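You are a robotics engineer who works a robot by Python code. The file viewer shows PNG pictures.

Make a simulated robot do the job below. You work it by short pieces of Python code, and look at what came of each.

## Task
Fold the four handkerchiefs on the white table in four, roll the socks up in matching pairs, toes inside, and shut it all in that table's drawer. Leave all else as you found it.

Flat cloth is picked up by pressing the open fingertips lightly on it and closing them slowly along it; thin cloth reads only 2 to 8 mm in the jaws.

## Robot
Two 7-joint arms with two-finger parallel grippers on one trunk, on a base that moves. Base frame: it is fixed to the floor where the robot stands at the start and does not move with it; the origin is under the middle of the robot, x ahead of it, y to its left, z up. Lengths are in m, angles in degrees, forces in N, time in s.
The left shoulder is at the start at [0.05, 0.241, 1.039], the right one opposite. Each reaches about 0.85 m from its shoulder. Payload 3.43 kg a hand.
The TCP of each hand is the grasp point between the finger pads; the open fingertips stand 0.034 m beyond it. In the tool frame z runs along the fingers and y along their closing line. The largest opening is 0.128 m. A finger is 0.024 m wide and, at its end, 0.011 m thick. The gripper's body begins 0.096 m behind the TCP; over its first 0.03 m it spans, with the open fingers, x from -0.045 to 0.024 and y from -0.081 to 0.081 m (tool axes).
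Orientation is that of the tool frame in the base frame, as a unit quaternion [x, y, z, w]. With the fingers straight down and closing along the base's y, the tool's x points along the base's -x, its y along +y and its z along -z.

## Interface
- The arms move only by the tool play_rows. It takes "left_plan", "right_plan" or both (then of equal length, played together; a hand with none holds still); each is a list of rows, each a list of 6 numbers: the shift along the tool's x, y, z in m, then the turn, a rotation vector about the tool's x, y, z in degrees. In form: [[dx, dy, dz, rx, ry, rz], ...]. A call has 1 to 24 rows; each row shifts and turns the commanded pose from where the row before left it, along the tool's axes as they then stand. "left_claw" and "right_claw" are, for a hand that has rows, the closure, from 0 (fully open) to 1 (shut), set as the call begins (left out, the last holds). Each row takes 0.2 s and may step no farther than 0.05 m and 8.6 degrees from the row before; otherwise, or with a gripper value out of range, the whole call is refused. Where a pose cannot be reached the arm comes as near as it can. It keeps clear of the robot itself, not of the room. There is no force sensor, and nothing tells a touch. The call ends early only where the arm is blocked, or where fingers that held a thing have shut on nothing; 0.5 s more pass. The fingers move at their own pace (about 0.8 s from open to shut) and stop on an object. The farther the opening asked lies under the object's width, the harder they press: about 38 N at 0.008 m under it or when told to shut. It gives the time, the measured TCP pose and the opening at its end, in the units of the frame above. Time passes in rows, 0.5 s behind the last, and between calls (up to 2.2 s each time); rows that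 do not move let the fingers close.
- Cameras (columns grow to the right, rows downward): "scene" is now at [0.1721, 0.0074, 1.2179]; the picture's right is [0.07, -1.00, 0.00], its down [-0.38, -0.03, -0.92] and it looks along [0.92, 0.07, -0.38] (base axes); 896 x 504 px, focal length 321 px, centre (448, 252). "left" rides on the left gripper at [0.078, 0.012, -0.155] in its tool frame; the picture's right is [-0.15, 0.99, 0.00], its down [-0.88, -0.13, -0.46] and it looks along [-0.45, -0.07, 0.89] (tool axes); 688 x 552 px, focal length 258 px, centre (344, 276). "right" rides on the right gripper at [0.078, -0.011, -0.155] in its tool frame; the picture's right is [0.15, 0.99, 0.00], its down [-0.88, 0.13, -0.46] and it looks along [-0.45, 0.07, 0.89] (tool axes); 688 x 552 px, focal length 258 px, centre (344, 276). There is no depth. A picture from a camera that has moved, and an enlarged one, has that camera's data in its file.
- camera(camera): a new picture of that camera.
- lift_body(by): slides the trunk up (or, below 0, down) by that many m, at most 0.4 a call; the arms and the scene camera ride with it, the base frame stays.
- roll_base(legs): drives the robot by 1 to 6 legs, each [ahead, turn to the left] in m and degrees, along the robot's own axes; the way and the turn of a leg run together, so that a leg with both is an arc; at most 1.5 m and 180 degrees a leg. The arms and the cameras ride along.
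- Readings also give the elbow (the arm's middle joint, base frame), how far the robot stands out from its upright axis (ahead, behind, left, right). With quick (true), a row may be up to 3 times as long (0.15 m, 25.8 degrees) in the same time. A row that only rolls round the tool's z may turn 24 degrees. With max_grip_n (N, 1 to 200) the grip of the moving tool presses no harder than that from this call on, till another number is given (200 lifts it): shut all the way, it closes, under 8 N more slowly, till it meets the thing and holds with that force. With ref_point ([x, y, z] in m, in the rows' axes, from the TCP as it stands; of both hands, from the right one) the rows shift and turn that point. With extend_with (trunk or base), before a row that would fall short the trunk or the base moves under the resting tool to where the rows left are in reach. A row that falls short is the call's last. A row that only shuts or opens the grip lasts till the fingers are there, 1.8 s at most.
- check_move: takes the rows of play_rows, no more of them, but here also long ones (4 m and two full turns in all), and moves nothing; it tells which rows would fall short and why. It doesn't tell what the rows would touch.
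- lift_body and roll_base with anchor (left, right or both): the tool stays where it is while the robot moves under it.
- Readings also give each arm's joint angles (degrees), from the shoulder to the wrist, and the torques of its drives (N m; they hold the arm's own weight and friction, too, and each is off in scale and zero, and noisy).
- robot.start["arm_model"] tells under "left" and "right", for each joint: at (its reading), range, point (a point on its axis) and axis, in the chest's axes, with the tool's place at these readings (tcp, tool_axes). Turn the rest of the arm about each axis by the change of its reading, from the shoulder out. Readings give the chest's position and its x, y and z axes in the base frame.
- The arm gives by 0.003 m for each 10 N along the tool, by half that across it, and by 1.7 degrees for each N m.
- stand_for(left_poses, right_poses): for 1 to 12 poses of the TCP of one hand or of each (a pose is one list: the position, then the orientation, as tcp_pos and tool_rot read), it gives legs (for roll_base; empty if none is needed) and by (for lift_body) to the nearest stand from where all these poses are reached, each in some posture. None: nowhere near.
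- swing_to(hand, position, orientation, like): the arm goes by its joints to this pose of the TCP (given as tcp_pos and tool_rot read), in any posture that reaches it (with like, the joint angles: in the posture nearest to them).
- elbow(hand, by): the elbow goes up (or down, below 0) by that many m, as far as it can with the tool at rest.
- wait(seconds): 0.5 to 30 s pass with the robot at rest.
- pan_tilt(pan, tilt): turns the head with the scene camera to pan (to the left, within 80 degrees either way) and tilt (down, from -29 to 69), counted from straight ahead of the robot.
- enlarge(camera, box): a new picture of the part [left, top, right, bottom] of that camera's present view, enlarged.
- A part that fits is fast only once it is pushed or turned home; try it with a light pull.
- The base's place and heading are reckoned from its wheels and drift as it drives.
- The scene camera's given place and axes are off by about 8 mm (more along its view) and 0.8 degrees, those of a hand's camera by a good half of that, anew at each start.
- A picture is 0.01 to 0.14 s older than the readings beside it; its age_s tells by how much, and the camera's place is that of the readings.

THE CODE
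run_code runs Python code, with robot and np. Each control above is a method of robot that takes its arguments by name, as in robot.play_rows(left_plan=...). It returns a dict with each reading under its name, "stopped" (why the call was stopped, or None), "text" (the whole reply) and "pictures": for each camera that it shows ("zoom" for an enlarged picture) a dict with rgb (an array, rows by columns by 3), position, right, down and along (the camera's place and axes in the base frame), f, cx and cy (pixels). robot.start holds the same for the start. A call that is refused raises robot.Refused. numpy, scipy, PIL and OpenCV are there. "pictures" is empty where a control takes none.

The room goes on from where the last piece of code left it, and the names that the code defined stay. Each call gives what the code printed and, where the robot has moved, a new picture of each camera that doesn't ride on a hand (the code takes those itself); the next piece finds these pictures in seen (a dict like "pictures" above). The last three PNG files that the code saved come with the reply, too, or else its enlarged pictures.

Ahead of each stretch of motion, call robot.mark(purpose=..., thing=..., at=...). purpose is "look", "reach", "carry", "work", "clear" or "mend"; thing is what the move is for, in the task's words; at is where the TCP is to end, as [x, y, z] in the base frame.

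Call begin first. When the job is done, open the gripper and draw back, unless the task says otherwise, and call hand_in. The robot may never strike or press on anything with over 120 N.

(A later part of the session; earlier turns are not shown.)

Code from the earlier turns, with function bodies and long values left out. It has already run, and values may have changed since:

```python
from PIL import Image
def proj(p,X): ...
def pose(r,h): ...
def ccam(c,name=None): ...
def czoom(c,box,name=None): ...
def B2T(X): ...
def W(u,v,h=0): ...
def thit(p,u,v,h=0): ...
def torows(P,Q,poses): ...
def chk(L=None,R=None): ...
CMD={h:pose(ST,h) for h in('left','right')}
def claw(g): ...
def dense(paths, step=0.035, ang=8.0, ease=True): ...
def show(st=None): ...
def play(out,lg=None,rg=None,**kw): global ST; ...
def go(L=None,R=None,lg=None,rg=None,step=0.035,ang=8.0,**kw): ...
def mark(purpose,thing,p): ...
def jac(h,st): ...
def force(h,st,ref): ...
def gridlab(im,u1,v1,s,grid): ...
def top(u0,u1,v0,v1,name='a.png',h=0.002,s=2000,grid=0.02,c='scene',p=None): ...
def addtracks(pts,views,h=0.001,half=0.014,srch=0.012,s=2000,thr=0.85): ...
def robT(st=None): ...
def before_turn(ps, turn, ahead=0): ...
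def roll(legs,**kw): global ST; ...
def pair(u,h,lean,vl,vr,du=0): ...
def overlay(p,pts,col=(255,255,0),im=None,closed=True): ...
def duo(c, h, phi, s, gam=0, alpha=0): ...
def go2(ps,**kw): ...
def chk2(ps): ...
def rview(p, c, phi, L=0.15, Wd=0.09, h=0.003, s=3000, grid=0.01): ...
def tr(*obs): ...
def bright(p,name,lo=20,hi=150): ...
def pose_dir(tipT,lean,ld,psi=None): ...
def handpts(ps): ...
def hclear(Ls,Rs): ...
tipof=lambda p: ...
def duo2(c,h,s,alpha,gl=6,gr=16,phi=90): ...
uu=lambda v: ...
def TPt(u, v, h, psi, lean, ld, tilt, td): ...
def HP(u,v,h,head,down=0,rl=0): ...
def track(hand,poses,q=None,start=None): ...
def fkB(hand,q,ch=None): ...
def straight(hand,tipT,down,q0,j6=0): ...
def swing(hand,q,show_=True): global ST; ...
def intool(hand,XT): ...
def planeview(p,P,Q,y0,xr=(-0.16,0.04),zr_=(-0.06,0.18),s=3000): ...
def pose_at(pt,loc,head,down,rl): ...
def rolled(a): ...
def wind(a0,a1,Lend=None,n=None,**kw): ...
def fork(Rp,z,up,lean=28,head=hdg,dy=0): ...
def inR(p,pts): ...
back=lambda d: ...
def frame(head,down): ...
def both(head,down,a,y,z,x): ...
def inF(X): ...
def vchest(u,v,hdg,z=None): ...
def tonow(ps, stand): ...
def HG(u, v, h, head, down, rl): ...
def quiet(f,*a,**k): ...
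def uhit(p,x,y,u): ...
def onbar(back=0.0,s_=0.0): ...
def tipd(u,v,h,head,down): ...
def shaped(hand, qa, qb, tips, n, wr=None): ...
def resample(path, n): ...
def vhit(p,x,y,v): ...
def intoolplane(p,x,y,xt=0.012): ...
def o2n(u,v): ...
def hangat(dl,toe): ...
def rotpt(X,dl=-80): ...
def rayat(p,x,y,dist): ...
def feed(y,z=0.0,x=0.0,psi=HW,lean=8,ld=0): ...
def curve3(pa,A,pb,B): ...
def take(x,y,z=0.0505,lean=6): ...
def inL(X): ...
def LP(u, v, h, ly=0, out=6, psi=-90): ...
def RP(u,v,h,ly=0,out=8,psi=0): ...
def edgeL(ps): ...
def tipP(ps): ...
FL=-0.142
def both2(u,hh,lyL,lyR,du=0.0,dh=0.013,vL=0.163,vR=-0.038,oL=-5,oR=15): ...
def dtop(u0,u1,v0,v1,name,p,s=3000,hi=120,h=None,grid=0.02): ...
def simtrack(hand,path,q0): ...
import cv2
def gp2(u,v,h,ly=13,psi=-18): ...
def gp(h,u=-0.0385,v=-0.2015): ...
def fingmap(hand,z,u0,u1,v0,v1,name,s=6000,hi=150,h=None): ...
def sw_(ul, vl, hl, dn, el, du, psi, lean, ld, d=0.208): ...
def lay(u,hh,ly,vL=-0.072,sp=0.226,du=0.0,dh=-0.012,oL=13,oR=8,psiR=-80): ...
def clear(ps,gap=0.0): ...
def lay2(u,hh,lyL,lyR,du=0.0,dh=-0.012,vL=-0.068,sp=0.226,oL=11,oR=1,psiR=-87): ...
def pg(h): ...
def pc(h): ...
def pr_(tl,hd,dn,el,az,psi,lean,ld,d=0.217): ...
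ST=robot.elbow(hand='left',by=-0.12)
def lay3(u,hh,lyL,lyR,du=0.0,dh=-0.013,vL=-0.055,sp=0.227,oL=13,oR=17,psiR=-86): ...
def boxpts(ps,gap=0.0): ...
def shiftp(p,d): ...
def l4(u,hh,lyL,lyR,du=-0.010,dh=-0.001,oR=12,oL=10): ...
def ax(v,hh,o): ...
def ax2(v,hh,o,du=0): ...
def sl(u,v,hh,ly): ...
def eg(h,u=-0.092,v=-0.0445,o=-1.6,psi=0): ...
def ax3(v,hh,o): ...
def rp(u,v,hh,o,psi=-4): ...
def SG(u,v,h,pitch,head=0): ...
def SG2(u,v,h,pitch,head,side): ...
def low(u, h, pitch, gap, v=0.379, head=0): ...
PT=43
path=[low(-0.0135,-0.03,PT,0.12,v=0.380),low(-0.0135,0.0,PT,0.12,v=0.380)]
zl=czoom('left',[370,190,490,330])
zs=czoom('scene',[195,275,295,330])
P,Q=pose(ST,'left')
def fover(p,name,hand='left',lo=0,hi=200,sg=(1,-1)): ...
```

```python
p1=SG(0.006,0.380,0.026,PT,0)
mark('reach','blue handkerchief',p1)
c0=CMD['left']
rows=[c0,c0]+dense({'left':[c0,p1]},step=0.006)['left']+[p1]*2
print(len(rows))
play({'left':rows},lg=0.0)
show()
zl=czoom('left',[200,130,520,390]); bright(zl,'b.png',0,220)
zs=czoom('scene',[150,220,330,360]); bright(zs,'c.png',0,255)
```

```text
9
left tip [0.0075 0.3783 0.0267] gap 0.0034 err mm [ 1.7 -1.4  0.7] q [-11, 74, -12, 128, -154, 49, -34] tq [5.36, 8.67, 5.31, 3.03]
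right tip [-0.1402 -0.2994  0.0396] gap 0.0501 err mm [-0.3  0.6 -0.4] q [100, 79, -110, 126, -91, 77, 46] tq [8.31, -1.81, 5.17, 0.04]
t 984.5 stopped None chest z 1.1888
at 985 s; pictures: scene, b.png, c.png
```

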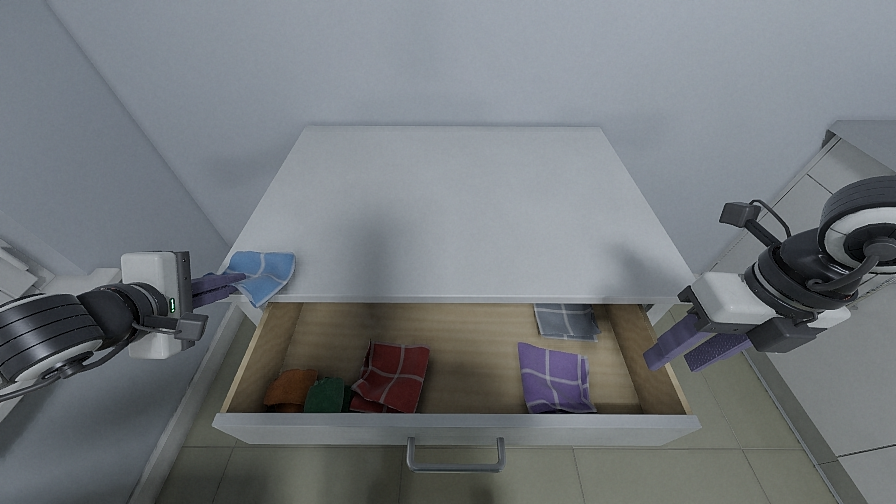

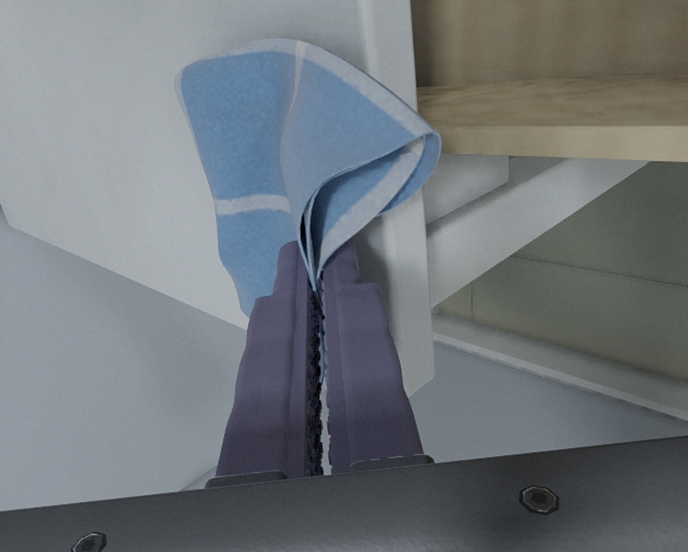

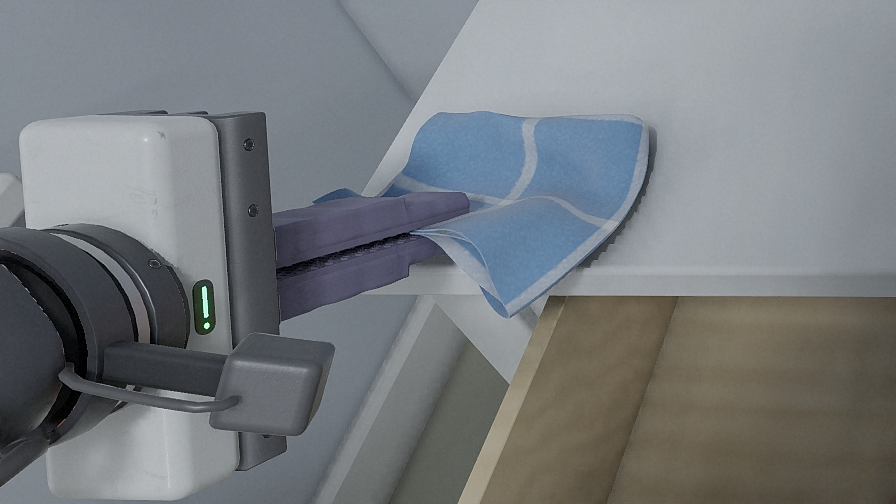

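```python
zl=czoom('left',[315,175,430,285]); bright(zl,'a.png',0,200)
zs=czoom('scene',[215,268,285,312]); bright(zs,'b.png',0,220)
```

```text
at 985 s; pictures: a.png, b.png
```

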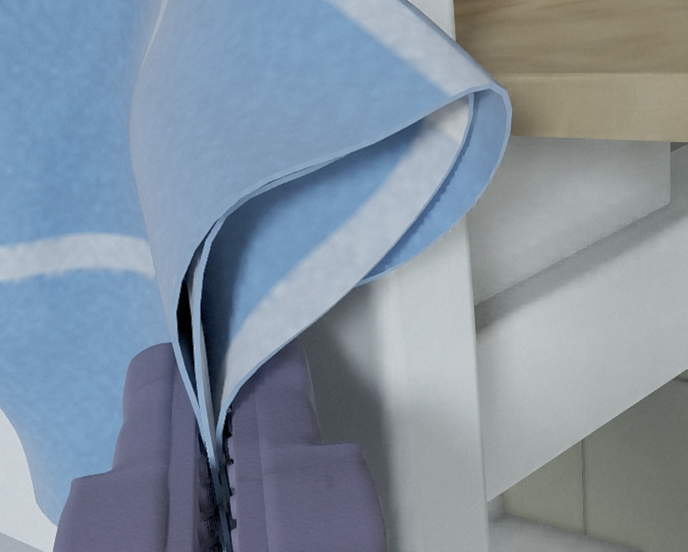

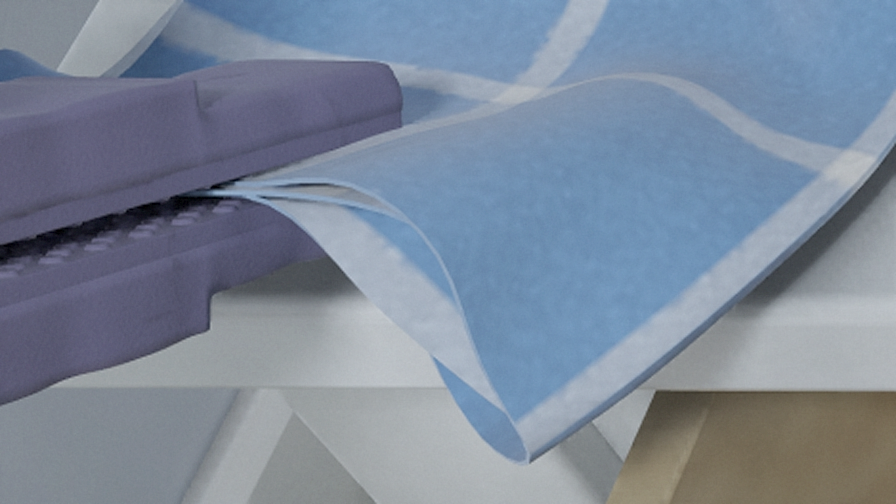

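```python
P,Q=pose(ST,'left')
A=[(508,130),(495,190),(465,228),(420,258),(385,278),(362,285)]
B=[(530,462),(510,460),(485,440),(460,410),(440,380),(430,352)]
for e,X in curve3(zl,A,zs,B): print(round(e,1),X,np.round(Q.inv().apply(W(*X)-P),4))
print('third')
A=[(470,110),(455,160),(410,225),(360,285),(300,335),(250,380),(222,430)]
B=[(515,425),(480,395),(430,352),(380,310),(330,250),(290,215),(250,198),(200,195)]
for e,X in curve3(zl,A,zs,B): print(round(e,1),X,np.round(Q.inv().apply(W(*X)-P),4))
```

```text
0.8 [-0.0435  0.3357  0.0194] [0.043  0.0399 0.0019]
0.4 [-0.0349  0.3458  0.0108] [0.0329 0.0404 0.014 ]
0.4 [-0.03    0.3512  0.0112] [0.0274 0.0368 0.0173]
0.5 [-0.0245  0.3549  0.0144] [0.0236 0.0307 0.0191]
34.8 [-0.0212  0.357   0.0182] [0.0215 0.0257 0.019 ]
56.0 [-0.0208  0.3566  0.0226] [0.0219 0.0222 0.0162]
third
0.6 [-0.0416  0.3324  0.0238] [0.0463 0.0353 0.0003]
1.1 [-0.0358  0.3395  0.0198] [0.0391 0.0344 0.0072]
0.9 [-0.031   0.347   0.0236] [0.0315 0.0284 0.0081]
0.6 [-0.0277  0.3532  0.0304] [0.0253 0.0212 0.0058]
0.7 [-0.0236  0.358   0.0382] [0.0205 0.0127 0.0035]
0.1 [-0.022   0.3614  0.0464] [ 0.0171  0.0057 -0.001 ]
0.8 [-0.0249  0.3643  0.0548] [ 0.0142  0.0015 -0.0088]
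at 985 s; pictures: none, as the robot has not moved
```

```python
lift=[SG(0.018,0.378,0.055,52,0),SG(0.025,0.372,0.085,62,-8)]
carry=[SG(0.0,0.33,0.12,68,-25),SG(-0.07,0.18,0.11,66,-60),SG(-0.095,0.0,0.06,68,-88),SG(-0.098,-0.085,0.0,72,-90)]
for pe in(62,55,50):
    lay=[SG(-0.098,-0.095,-0.04,72,-90),SG(-0.098,-0.07,-0.085,68,-90),SG(-0.098,-0.035,-0.115,(68+pe)/2,-90),SG(-0.098,-0.012,-0.128,pe,-90)]
    r=robot.check_move(left_plan=torows(*pose(ST,'left'),lift+carry+lay)); print(pe,r['text'][:400]); print(clear(lay[-1],0.02))
```

```text
62 every row is in reach
{'table': 0.017, 'front': 0.031, 'rwall': 0.308, 'lwall': 0.189}
55 every row is in reach
{'table': 0.017, 'front': 0.016, 'rwall': 0.309, 'lwall': 0.169}
50 every row is in reach
{'table': 0.017, 'front': 0.005, 'rwall': 0.31, 'lwall': 0.158}
at 985 s; pictures: scene
```

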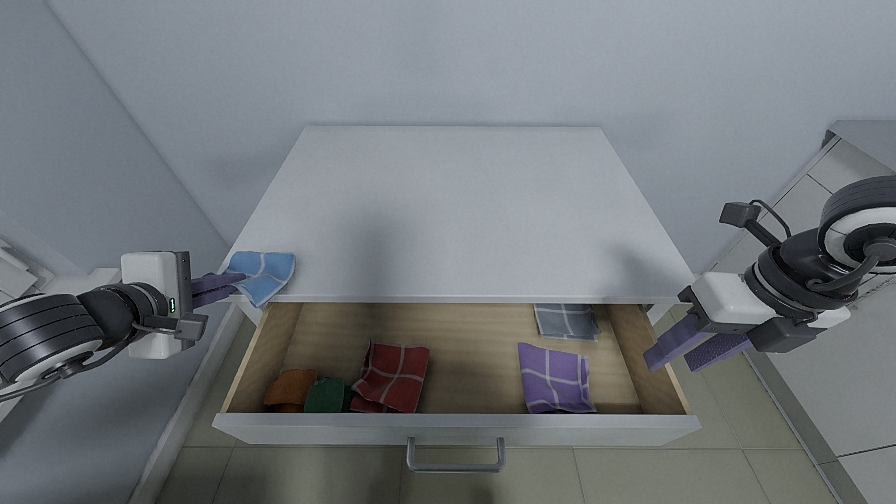

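```python
mark('carry','blue handkerchief',lift[-1])
go(L=lift,step=0.012,ang=4)
show()
pl=ccam('left'); bright(pl,'a.png',0,220)
zl=czoom('left',[240,110,500,340]); bright(zl,'b.png',0,220)
x,y=proj(ccam('scene'),W(0.04,0.37,0.05)); zs=czoom('scene',[x-90,y-55,x+90,y+55]); bright(zs,'c.png',0,255)
```

```text
left tip [0.0261 0.3708 0.0862] gap 0.0034 err mm [ 1.3 -1.1  1.2] q [30, 65, -23, 116, -118, 82, -65] tq [8.01, 8.34, 5.86, 1.87]
right tip [-0.1403 -0.2993  0.0397] gap 0.0501 err mm [-0.5  0.7 -0.3] q [100, 79, -110, 126, -91, 77, 46] tq [8.34, -1.47, 5.62, -0.35]
t 986.4 stopped None chest z 1.1888
at 987 s; pictures: scene, a.png, b.png, c.png
```

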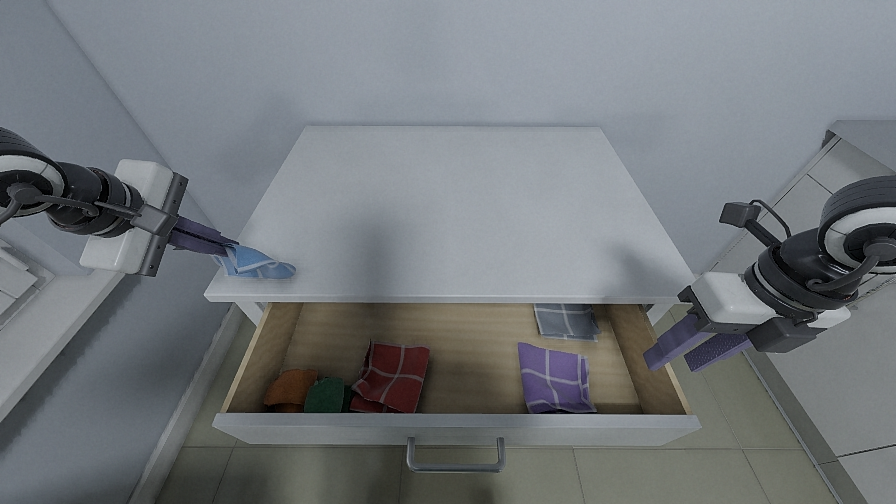

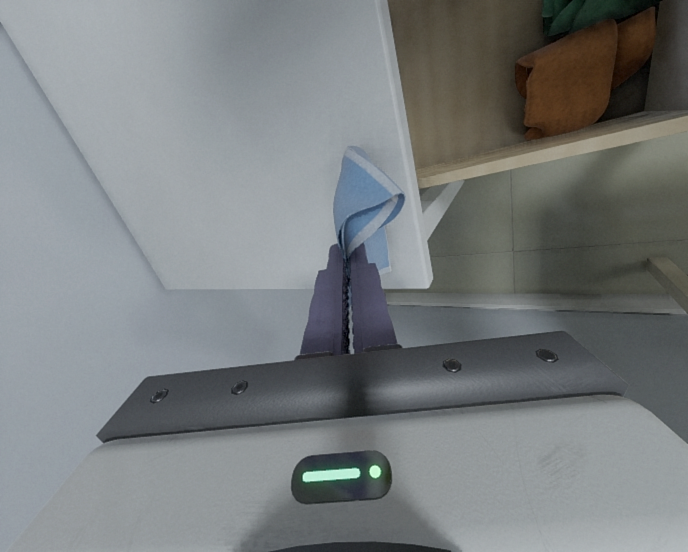

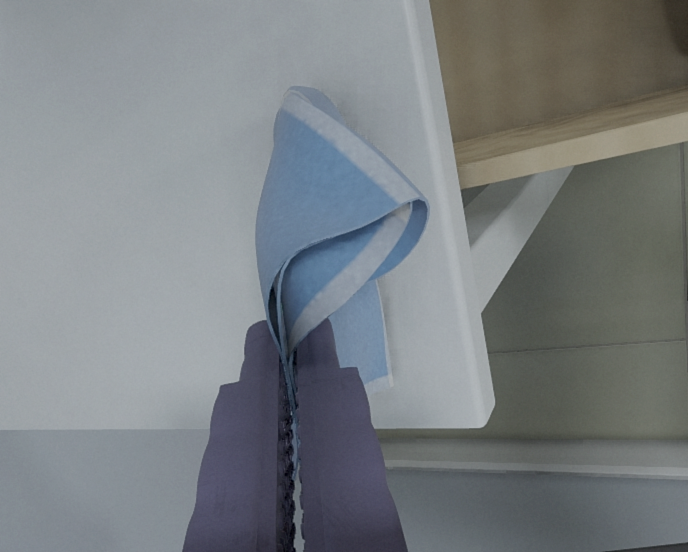

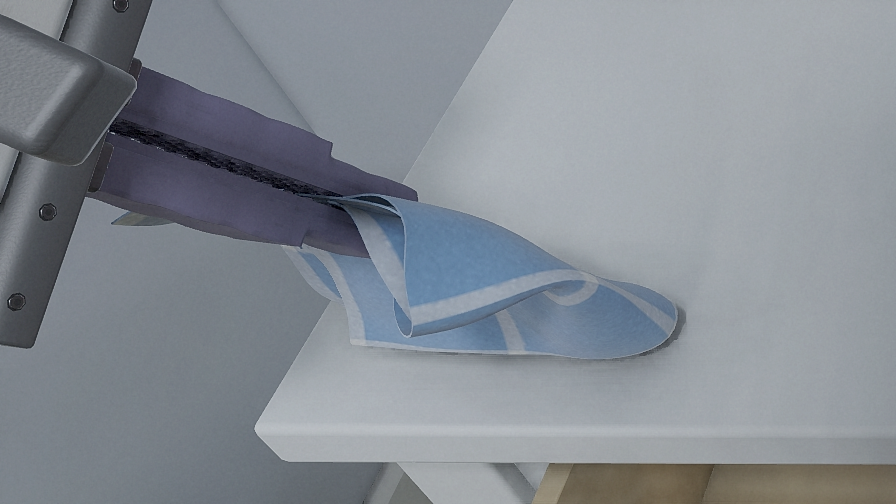

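```python
zs=czoom('scene',[200,228,310,290]); bright(zs,'a.png',30,200)
zl=czoom('left',[310,135,430,285]); bright(zl,'b.png',30,200)
pr=ccam('right'); print(proj(pr,W(0.03,0.36,0.03)))
```

```text
[-865.8272 -267.9268]
at 987 s; pictures: a.png, b.png
```

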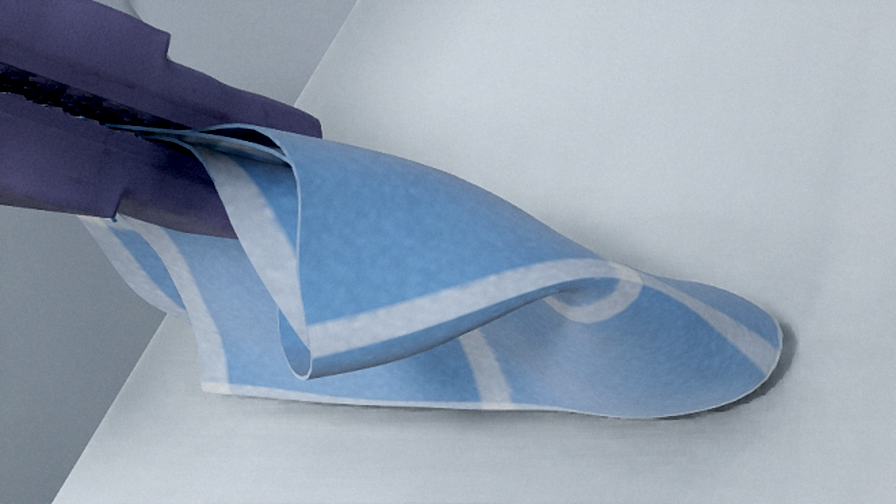

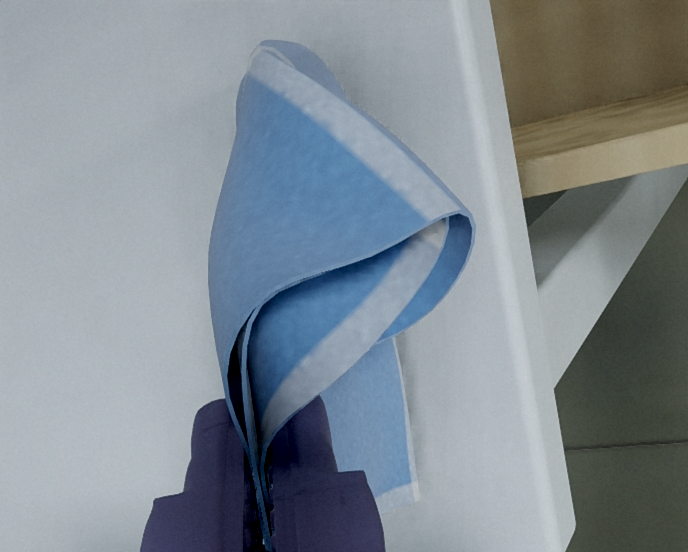

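```python
P,Q=pose(ST,'left')
for nm,a,b in [('far-left',(203,391),(418,500)),('C',(782,335),(265,42)),('N',(305,376),(472,215))]:
    print(nm,end=' '); X=tr((zs,*a),(zl,*b)); print('   tool',np.round(Q.inv().apply(W(*X)-P),4), 'on table:',thit(zs,*a,0.003))
for a in [(130,222),(190,300),(495,408),(470,340)]:
    print(a,thit(zs,*a,0.003),uhit(zs,*a,0.01),uhit(zs,*a,0.03))
# overlay a flat hanging square
im=np.ascontiguousarray(bright(zs,None,30,200))
for x in(-0.06,0,0.07):
    pts=[proj(zs,P+Q.apply([x,0,z])) for z in(0.0,0.034)]; tip=P+Q.apply([x,0,0.034]); pts.append(proj(zs,tip+np.array([0,0,-0.085])))
    cv2.polylines(im,[np.array(pts).astype(np.int32)],False,(255,0,0),1)
Image.fromarray(im).save('a.png')
```

```text
far-left [0.0301 0.4249 0.0062] [[2.1, -1.5], [1.5, 0.8]]
   tool [-0.0541  0.041   0.1029] on table: [0.032 0.428 0.003]
C [0.0386 0.2929 0.0171] [[-0.3, 0.6], [-0.6, -0.0]]
   tool [0.0754 0.0115 0.1059] on table: [0.0498 0.3014 0.003 ]
N [-0.0306  0.3319  0.0932] [[4.4, -4.2], [6.0, 2.1]]
   tool [0.0466 0.0413 0.004 ] on table: [0.0366 0.4067 0.003 ]
(130, 222) [0.0824 0.4693 0.003 ] [0.01   0.388  0.0881] [0.03   0.4105 0.0646]
(190, 300) [0.0585 0.4435 0.003 ] [0.01   0.3889 0.0636] [0.03   0.4114 0.0386]
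(495, 408) [0.028  0.3596 0.003 ] [0.01   0.3419 0.0274] [0.03   0.3616 0.0003]
(470, 340) [0.0475 0.3731 0.003 ] [0.01   0.3368 0.0511] [0.03   0.3562 0.0254]
at 987 s; pictures: a.png
```

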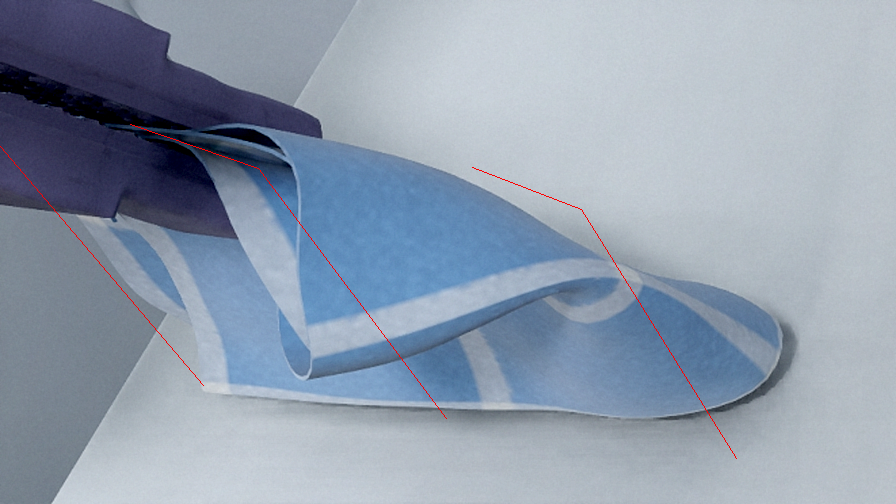

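```python
carry=[SG(0.012,0.345,0.112,70,-22),SG(-0.06,0.20,0.10,70,-58),SG(-0.094,0.02,0.05,72,-86),SG(-0.097,-0.075,-0.025,75,-90)]
r=chk(L=carry)
for p in carry: print(clear(p,0.004))
if 'fall short' not in r['text']:
    mark('carry','blue handkerchief',carry[-1])
    go(L=carry,step=[0.018,0.028,0.028,0.02],ang=5.5)
    show()
    pl=ccam('left'); bright(pl,'a.png',0,200)
    zs=czoom('scene',[380,260,620,420]); bright(zs,'b.png',0,220)
    pr=ccam('right'); bright(pr,'c.png',0,200)
```

```text
every row is in reach
{'table': 0.107, 'front': 0.226, 'rwall': 0.673, 'lwall': 0.137}
{'table': 0.108, 'front': 0.166, 'rwall': 0.539, 'lwall': 0.174}
{'table': 0.089, 'front': 0.11, 'rwall': 0.355, 'lwall': 0.267}
{'table': 0.077, 'front': 0.081, 'rwall': 0.249, 'lwall': 0.321}
left tip [-0.0966 -0.076  -0.0247] gap 0.0034 err mm [ 0.5 -0.9  0.3] q [52, 6, -69, 95, -124, 91, -104] tq [10.71, -2.91, 5.43, 4.21]
right tip [-0.1402 -0.2992  0.0397] gap 0.0501 err mm [-0.4  0.8 -0.3] q [100, 79, -110, 126, -91, 77, 46] tq [8.61, -1.53, 5.73, -0.38]
t 992.4 stopped None chest z 1.1903
at 992 s; pictures: scene, a.png, b.png, c.png
```

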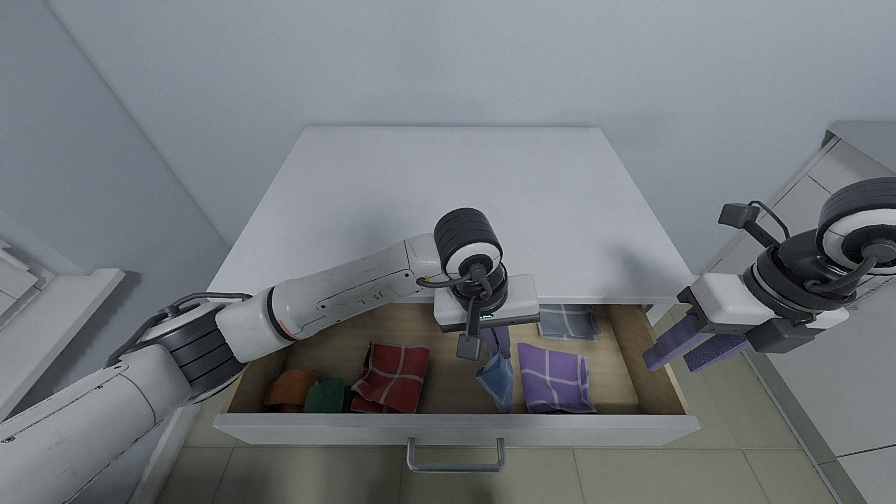

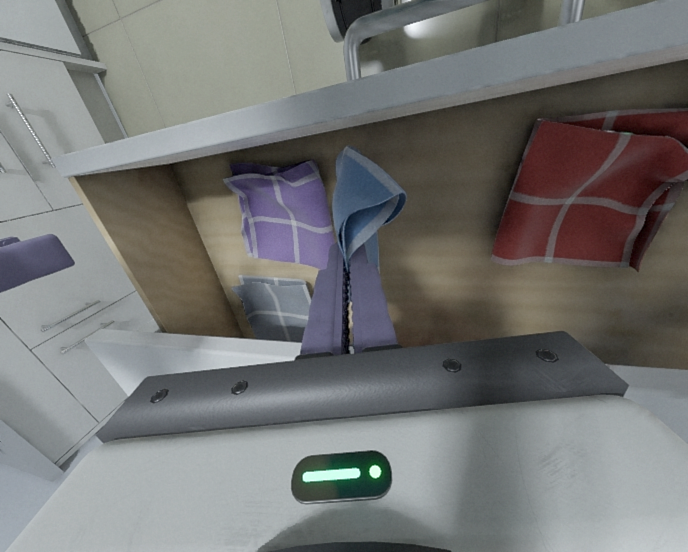

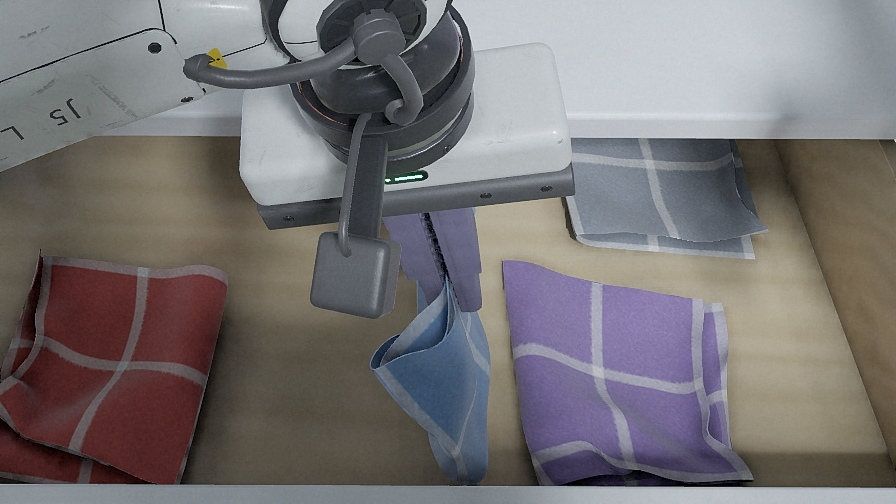

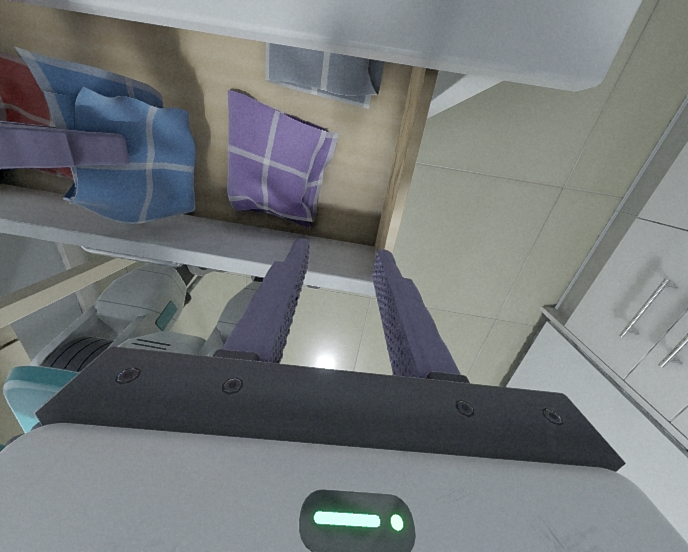

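```python
zr=czoom('right',[0,30,240,240]); bright(zr,'a.png',0,200)
zl=czoom('left',[290,130,450,320]); bright(zl,'b.png',0,200)
zs=czoom('scene',[440,330,560,420]); bright(zs,'c.png',0,200)
```

```text
at 992 s; pictures: a.png, b.png, c.png
```

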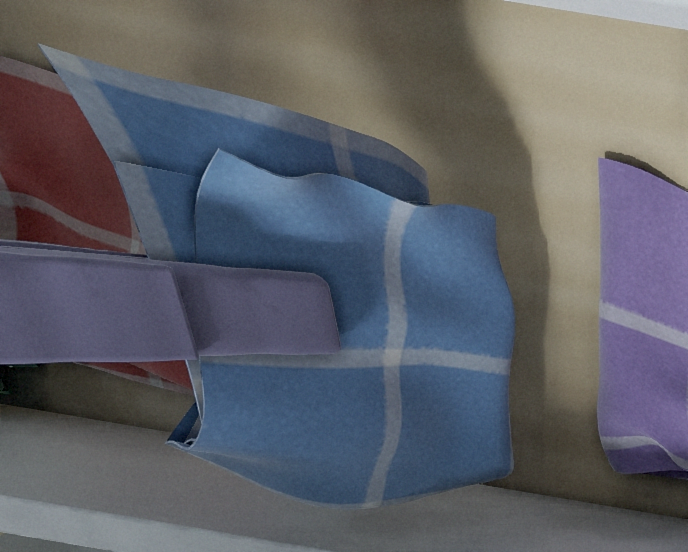

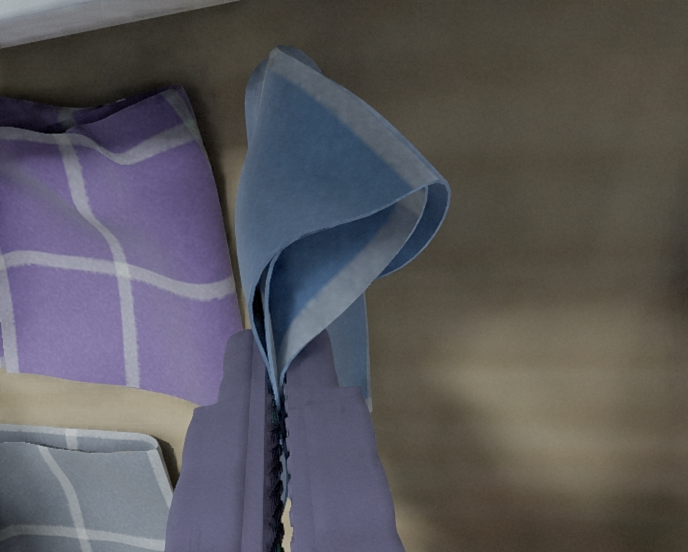

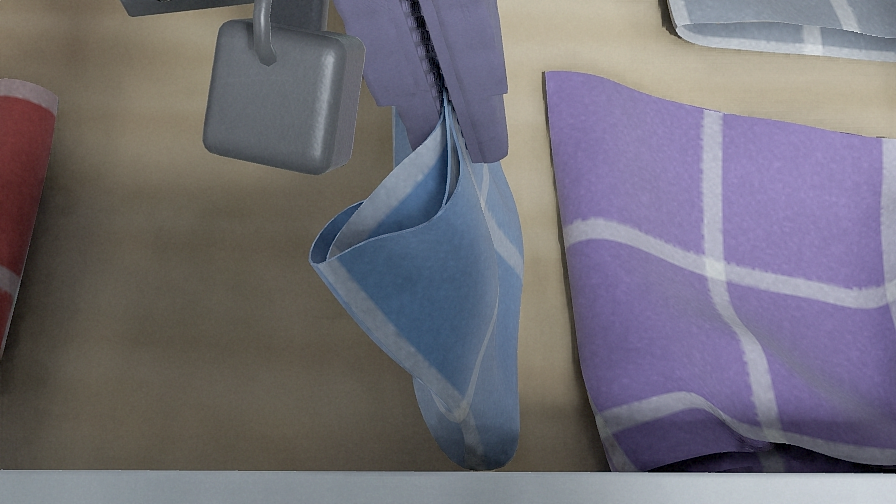

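```python
for nm,a,b in [('C',(480,468),(278,48))]:
    print(nm,end=' '); X=tr((zs,*a),(zl,*b))
lay=[SG(-0.097,-0.078,-0.050,72,-90),SG(-0.097,-0.060,-0.068,68,-90),SG(-0.097,-0.038,-0.094,64,-90),SG(-0.097,-0.020,-0.115,60,-90),SG(-0.097,-0.010,-0.126,57,-90)]
r=chk(L=lay)
for p in lay: print(clear(p,0.004))
```

```text
C [-0.1739 -0.0824 -0.09  ] [[-2.7, 1.3], [-2.5, 1.5]]
every row is in reach
{'table': 0.067, 'front': 0.079, 'rwall': 0.245, 'lwall': 0.309}
{'table': 0.051, 'front': 0.079, 'rwall': 0.265, 'lwall': 0.275}
{'table': 0.043, 'front': 0.069, 'rwall': 0.288, 'lwall': 0.231}
{'table': 0.02, 'front': 0.04, 'rwall': 0.307, 'lwall': 0.194}
{'table': 0.016, 'front': 0.023, 'rwall': 0.317, 'lwall': 0.173}
at 992 s; pictures: scene
```

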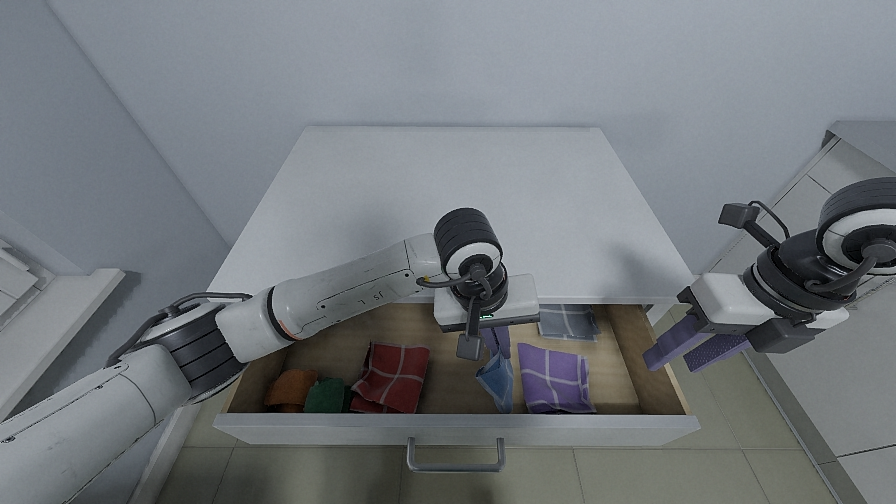

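```python
lay=[SG(-0.096,-0.087,-0.054,72,-90),SG(-0.096,-0.068,-0.072,68,-90),SG(-0.096,-0.044,-0.096,64,-90),SG(-0.096,-0.024,-0.116,60,-90),SG(-0.096,-0.013,-0.126,57,-90)]
r=chk(L=lay)
if 'fall short' not in r['text']:
    mark('carry','blue handkerchief',lay[-1])
    go(L=lay,step=[0.012,0.01,0.01,0.009,0.006],ang=3)
    show()
    zl=czoom('left',[200,110,480,340]); bright(zl,'b.png',0,180)
    zs=czoom('scene',[400,320,560,420]); bright(zs,'c.png',0,200)
    zr=czoom('right',[0,30,260,240]); bright(zr,'a.png',0,200)
```

```text
every row is in reach
left tip [-0.0947 -0.0134 -0.1245] gap 0.0034 err mm [ 1.3 -0.5  1.6] q [35, 27, -65, 96, -119, 62, -127] tq [8.88, 0.21, 3.4, 4.37]
right tip [-0.1402 -0.2993  0.0397] gap 0.0501 err mm [-0.4  0.7 -0.3] q [100, 79, -110, 126, -91, 77, 46] tq [7.91, -2.43, 5.6, 0.03]
t 995.8 stopped None chest z 1.1898
at 996 s; pictures: scene, b.png, c.png, a.png
```

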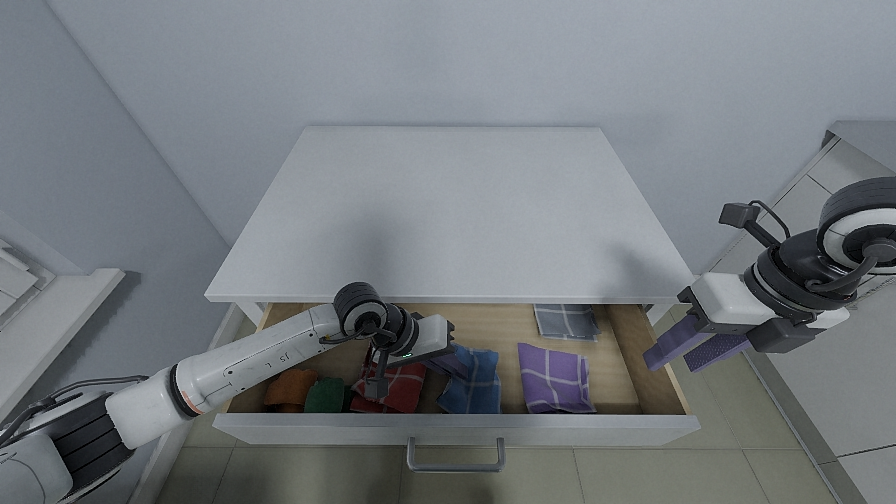

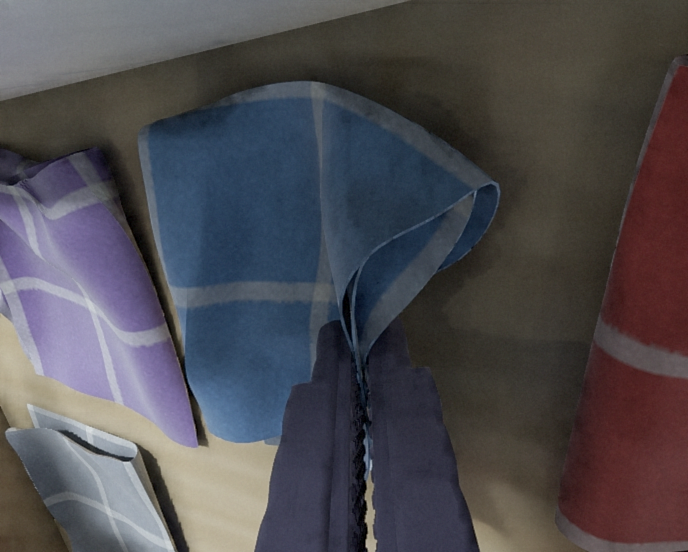

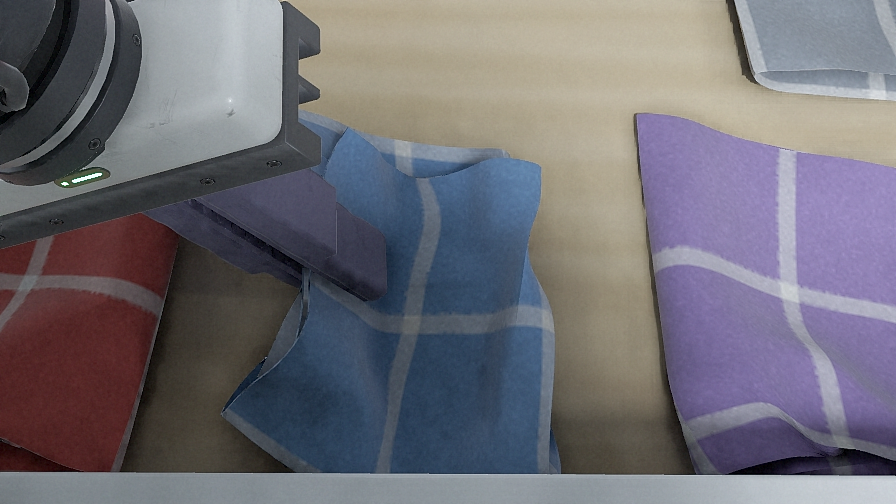

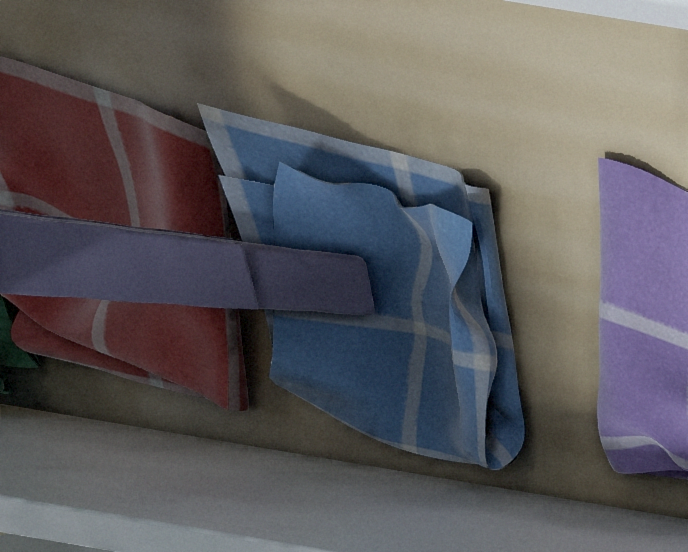

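```python
c0=CMD['left']
out=[SG(-0.096,-0.001,-0.122,57,-90),SG(-0.096,0.02,-0.107,57,-90),SG(-0.098,0.05,-0.068,60,-90),SG(-0.10,0.07,-0.02,66,-90)]
r=chk(L=out)
for p in out: print(clear(p,0.024))
if 'fall short' not in r['text']:
    mark('clear','blue handkerchief',out[-1])
    rows=[c0]*3+dense({'left':[c0]+out},step=[0.006,0.008,0.014,0.02],ang=4)['left']
    play({'left':rows},lg=0.024)
    show()
    pl=ccam('left'); bright(pl,'b.png',0,180)
    zs=czoom('scene',[400,320,560,420]); bright(zs,'c.png',0,200)
    zr=czoom('right',[0,30,260,240]); bright(zr,'a.png',0,200)
```

```text
every row is in reach
{'table': 0.015, 'front': 0.027, 'rwall': 0.318, 'lwall': 0.165}
{'table': 0.021, 'front': 0.042, 'rwall': 0.339, 'lwall': 0.149}
{'table': 0.047, 'front': 0.074, 'rwall': 0.368, 'lwall': 0.15}
{'table': 0.08, 'front': 0.077, 'rwall': 0.388, 'lwall': 0.171}
left tip [-0.0989  0.0697 -0.0199] gap 0.0244 err mm [ 1.1 -0.3  0.1] q [44, 38, -60, 114, -112, 80, -117] tq [10.26, 0.65, 4.97, 3.19]
right tip [-0.1403 -0.2994  0.0396] gap 0.0501 err mm [-0.4  0.6 -0.4] q [100, 79, -110, 126, -91, 77, 46] tq [8.67, -1.84, 5.44, 0.24]
t 999.7 stopped None chest z 1.1897
at 1000 s; pictures: scene, b.png, c.png, a.png
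```

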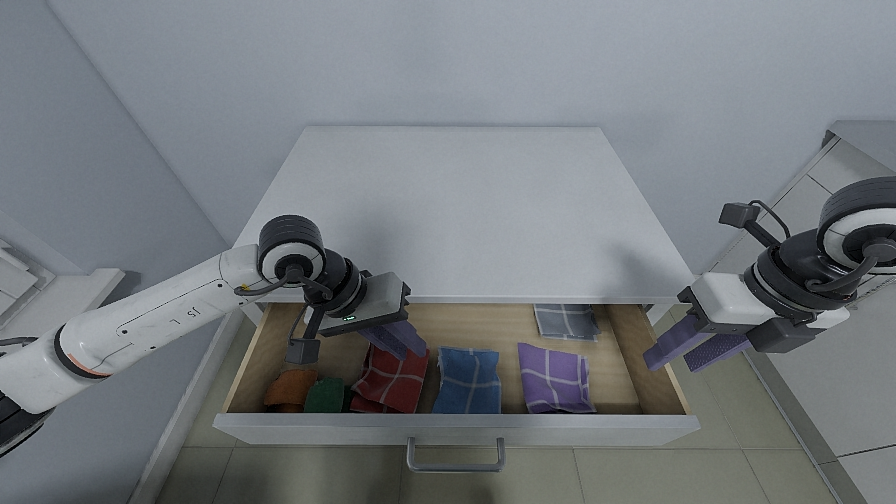

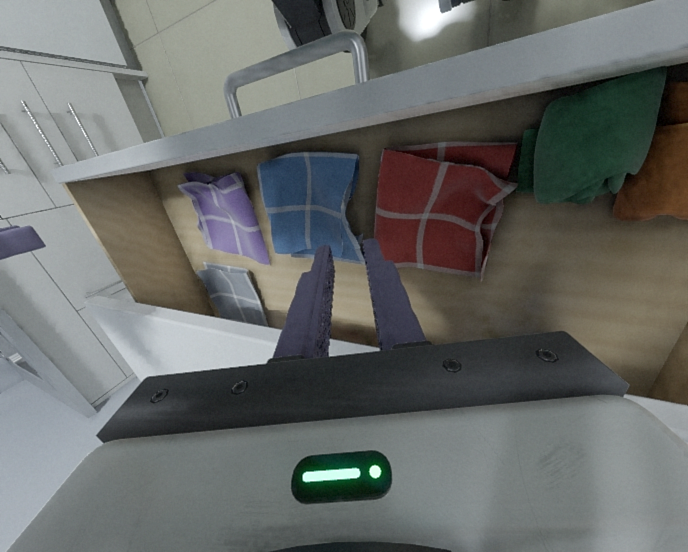

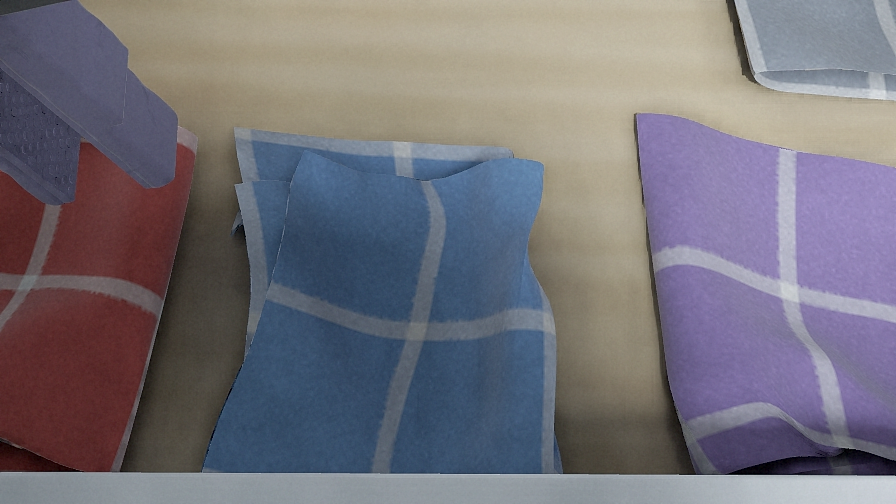

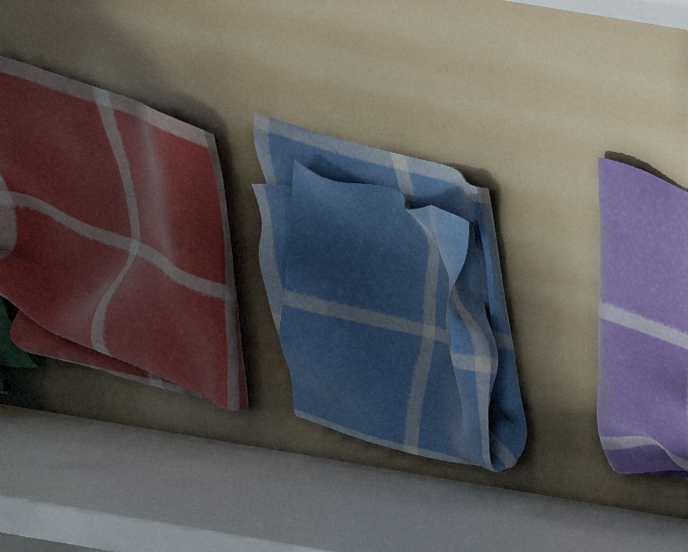

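```python
zl=czoom('left',[240,140,390,280]); bright(zl,'a.png',0,140)
zs=czoom('scene',[420,335,520,420]); bright(zs,'b.png',0,150)
zr=czoom('right',[75,60,205,215]); bright(zr,'c.png',0,160)
```

```text
at 1000 s; pictures: a.png, b.png, c.png
```

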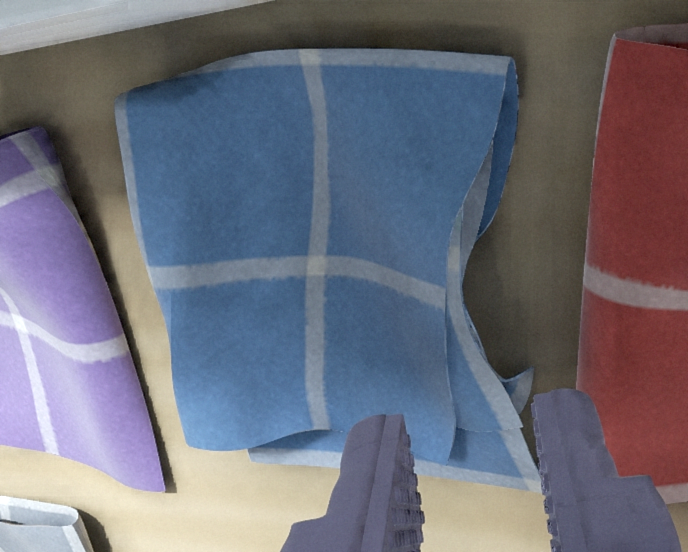

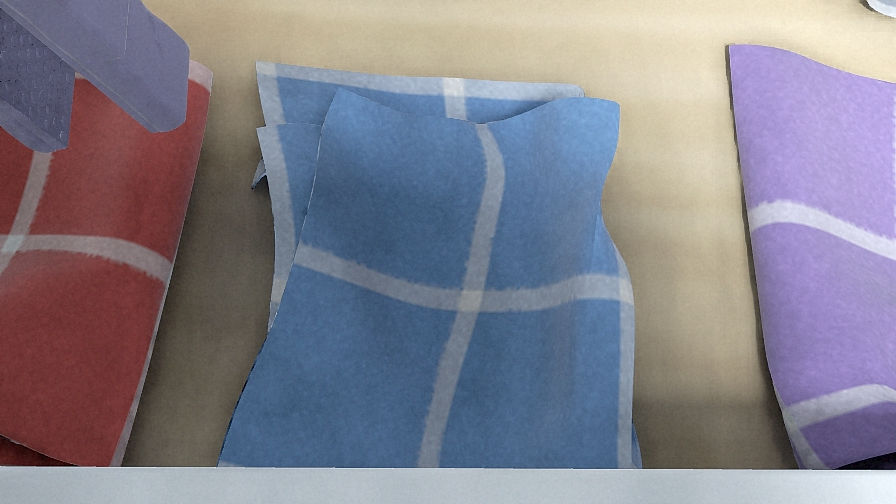

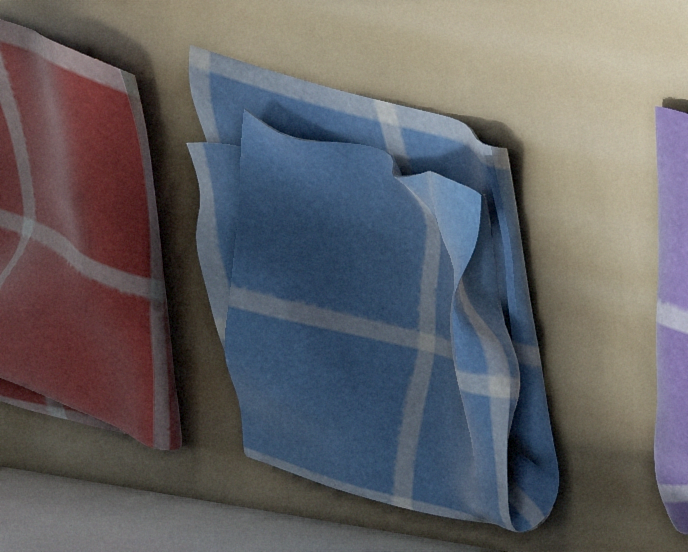

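```python
pts={}
pts['L1']=tr((zs,340,88),(zl,449,460),(zr,245,110))
pts['L2']=tr((zs,257,127),(zl,523,428),(zr,187,143))
pts['L3']=tr((zs,257,62),(zr,191,46))
pts['L4']=tr((zs,252,188),(zl,533,369))
pts['N']=tr((zl,515,58),(zr,245,456))
pts['fl top']=tr((zs,619,102),(zl,188,445),(zr,482,195))
pts['fl bot']=tr((zs,583,86),(zl,252,460),(zr,508,148))
pts['crease mid']=tr((zs,633,290),(zl,150,277),(zr,519,390))
pts['cross']=tr((zs,470,301),(zl,317,266),(zr,428,343))
pts['ridge']=tr((zs,585,286),(zr,457,381))
pts['C']=tr((zl,117,97),(zr,520,530))
C=np.array([pts[k] for k in('L1','L2','L3','L4')]); print(np.round(np.linalg.norm(C[:,None,:2]-C[None,:,:2],axis=2),3))
dtop(-0.19,0.0,-0.13,0.07,'a.png',zs,s=3500,hi=140,h=FL+0.008);
```

```text
[-0.0487  0.0062 -0.127 ] [[-2.7, 3.4], [-2.7, 1.2], [-0.1, -2.7]]
[-0.0608  0.0333 -0.13  ] [[-1.3, 2.0], [-2.3, -2.3], [-2.7, -5.0]]
[-0.0325  0.0338 -0.141 ] [[0.5, 1.4], [-1.5, -1.8]]
[-0.0752  0.0343 -0.1434] [[0.1, -0.6], [0.1, -0.6]]
[-0.1675  0.0436 -0.1335] [[-1.4, -4.1], [-1.2, -2.8]]
[-0.0609 -0.0847 -0.1081] [[-0.4, 2.9], [-2.1, -2.0], [-2.4, -6.1]]
[-0.0448 -0.0782 -0.1328] [[3.0, 4.2], [-0.5, -3.2], [-5.8, -9.4]]
[-0.1191 -0.0851 -0.1138] [[2.9, 5.0], [-2.0, -3.6], [-4.6, -8.3]]
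[-0.1135 -0.0362 -0.1386] [[0.0, 1.7], [-1.6, -2.3], [-1.7, -3.8]]
[-0.1201 -0.0691 -0.1057] [[1.5, 2.6], [-1.9, -2.3]]
[-0.1728 -0.0793 -0.1155] [[-1.0, -1.7], [-0.3, -1.4]]
[[0.    0.03  0.032 0.039]
 [0.03  0.    0.028 0.014]
 [0.032 0.028 0.    0.043]
 [0.039 0.014 0.043 0.   ]]
at 1000 s; pictures: a.png
```

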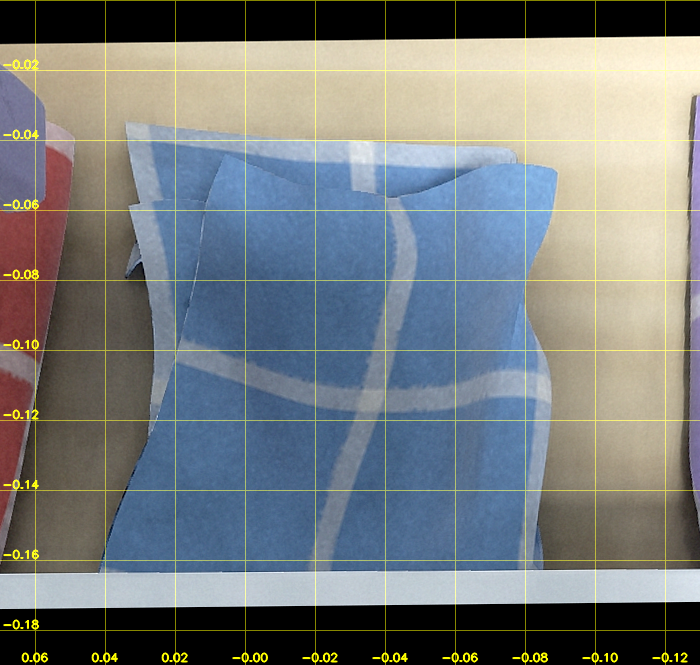

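```python
zl2=czoom('left',[365,125,535,295]); bright(zl2,'a.png',0,150)
zs2=czoom('scene',[335,335,440,420]); bright(zs2,'b.png',0,130)
zr2=czoom('right',[0,45,110,195]); bright(zr2,'c.png',0,140)
```

```text
at 1000 s; pictures: a.png, b.png, c.png
```

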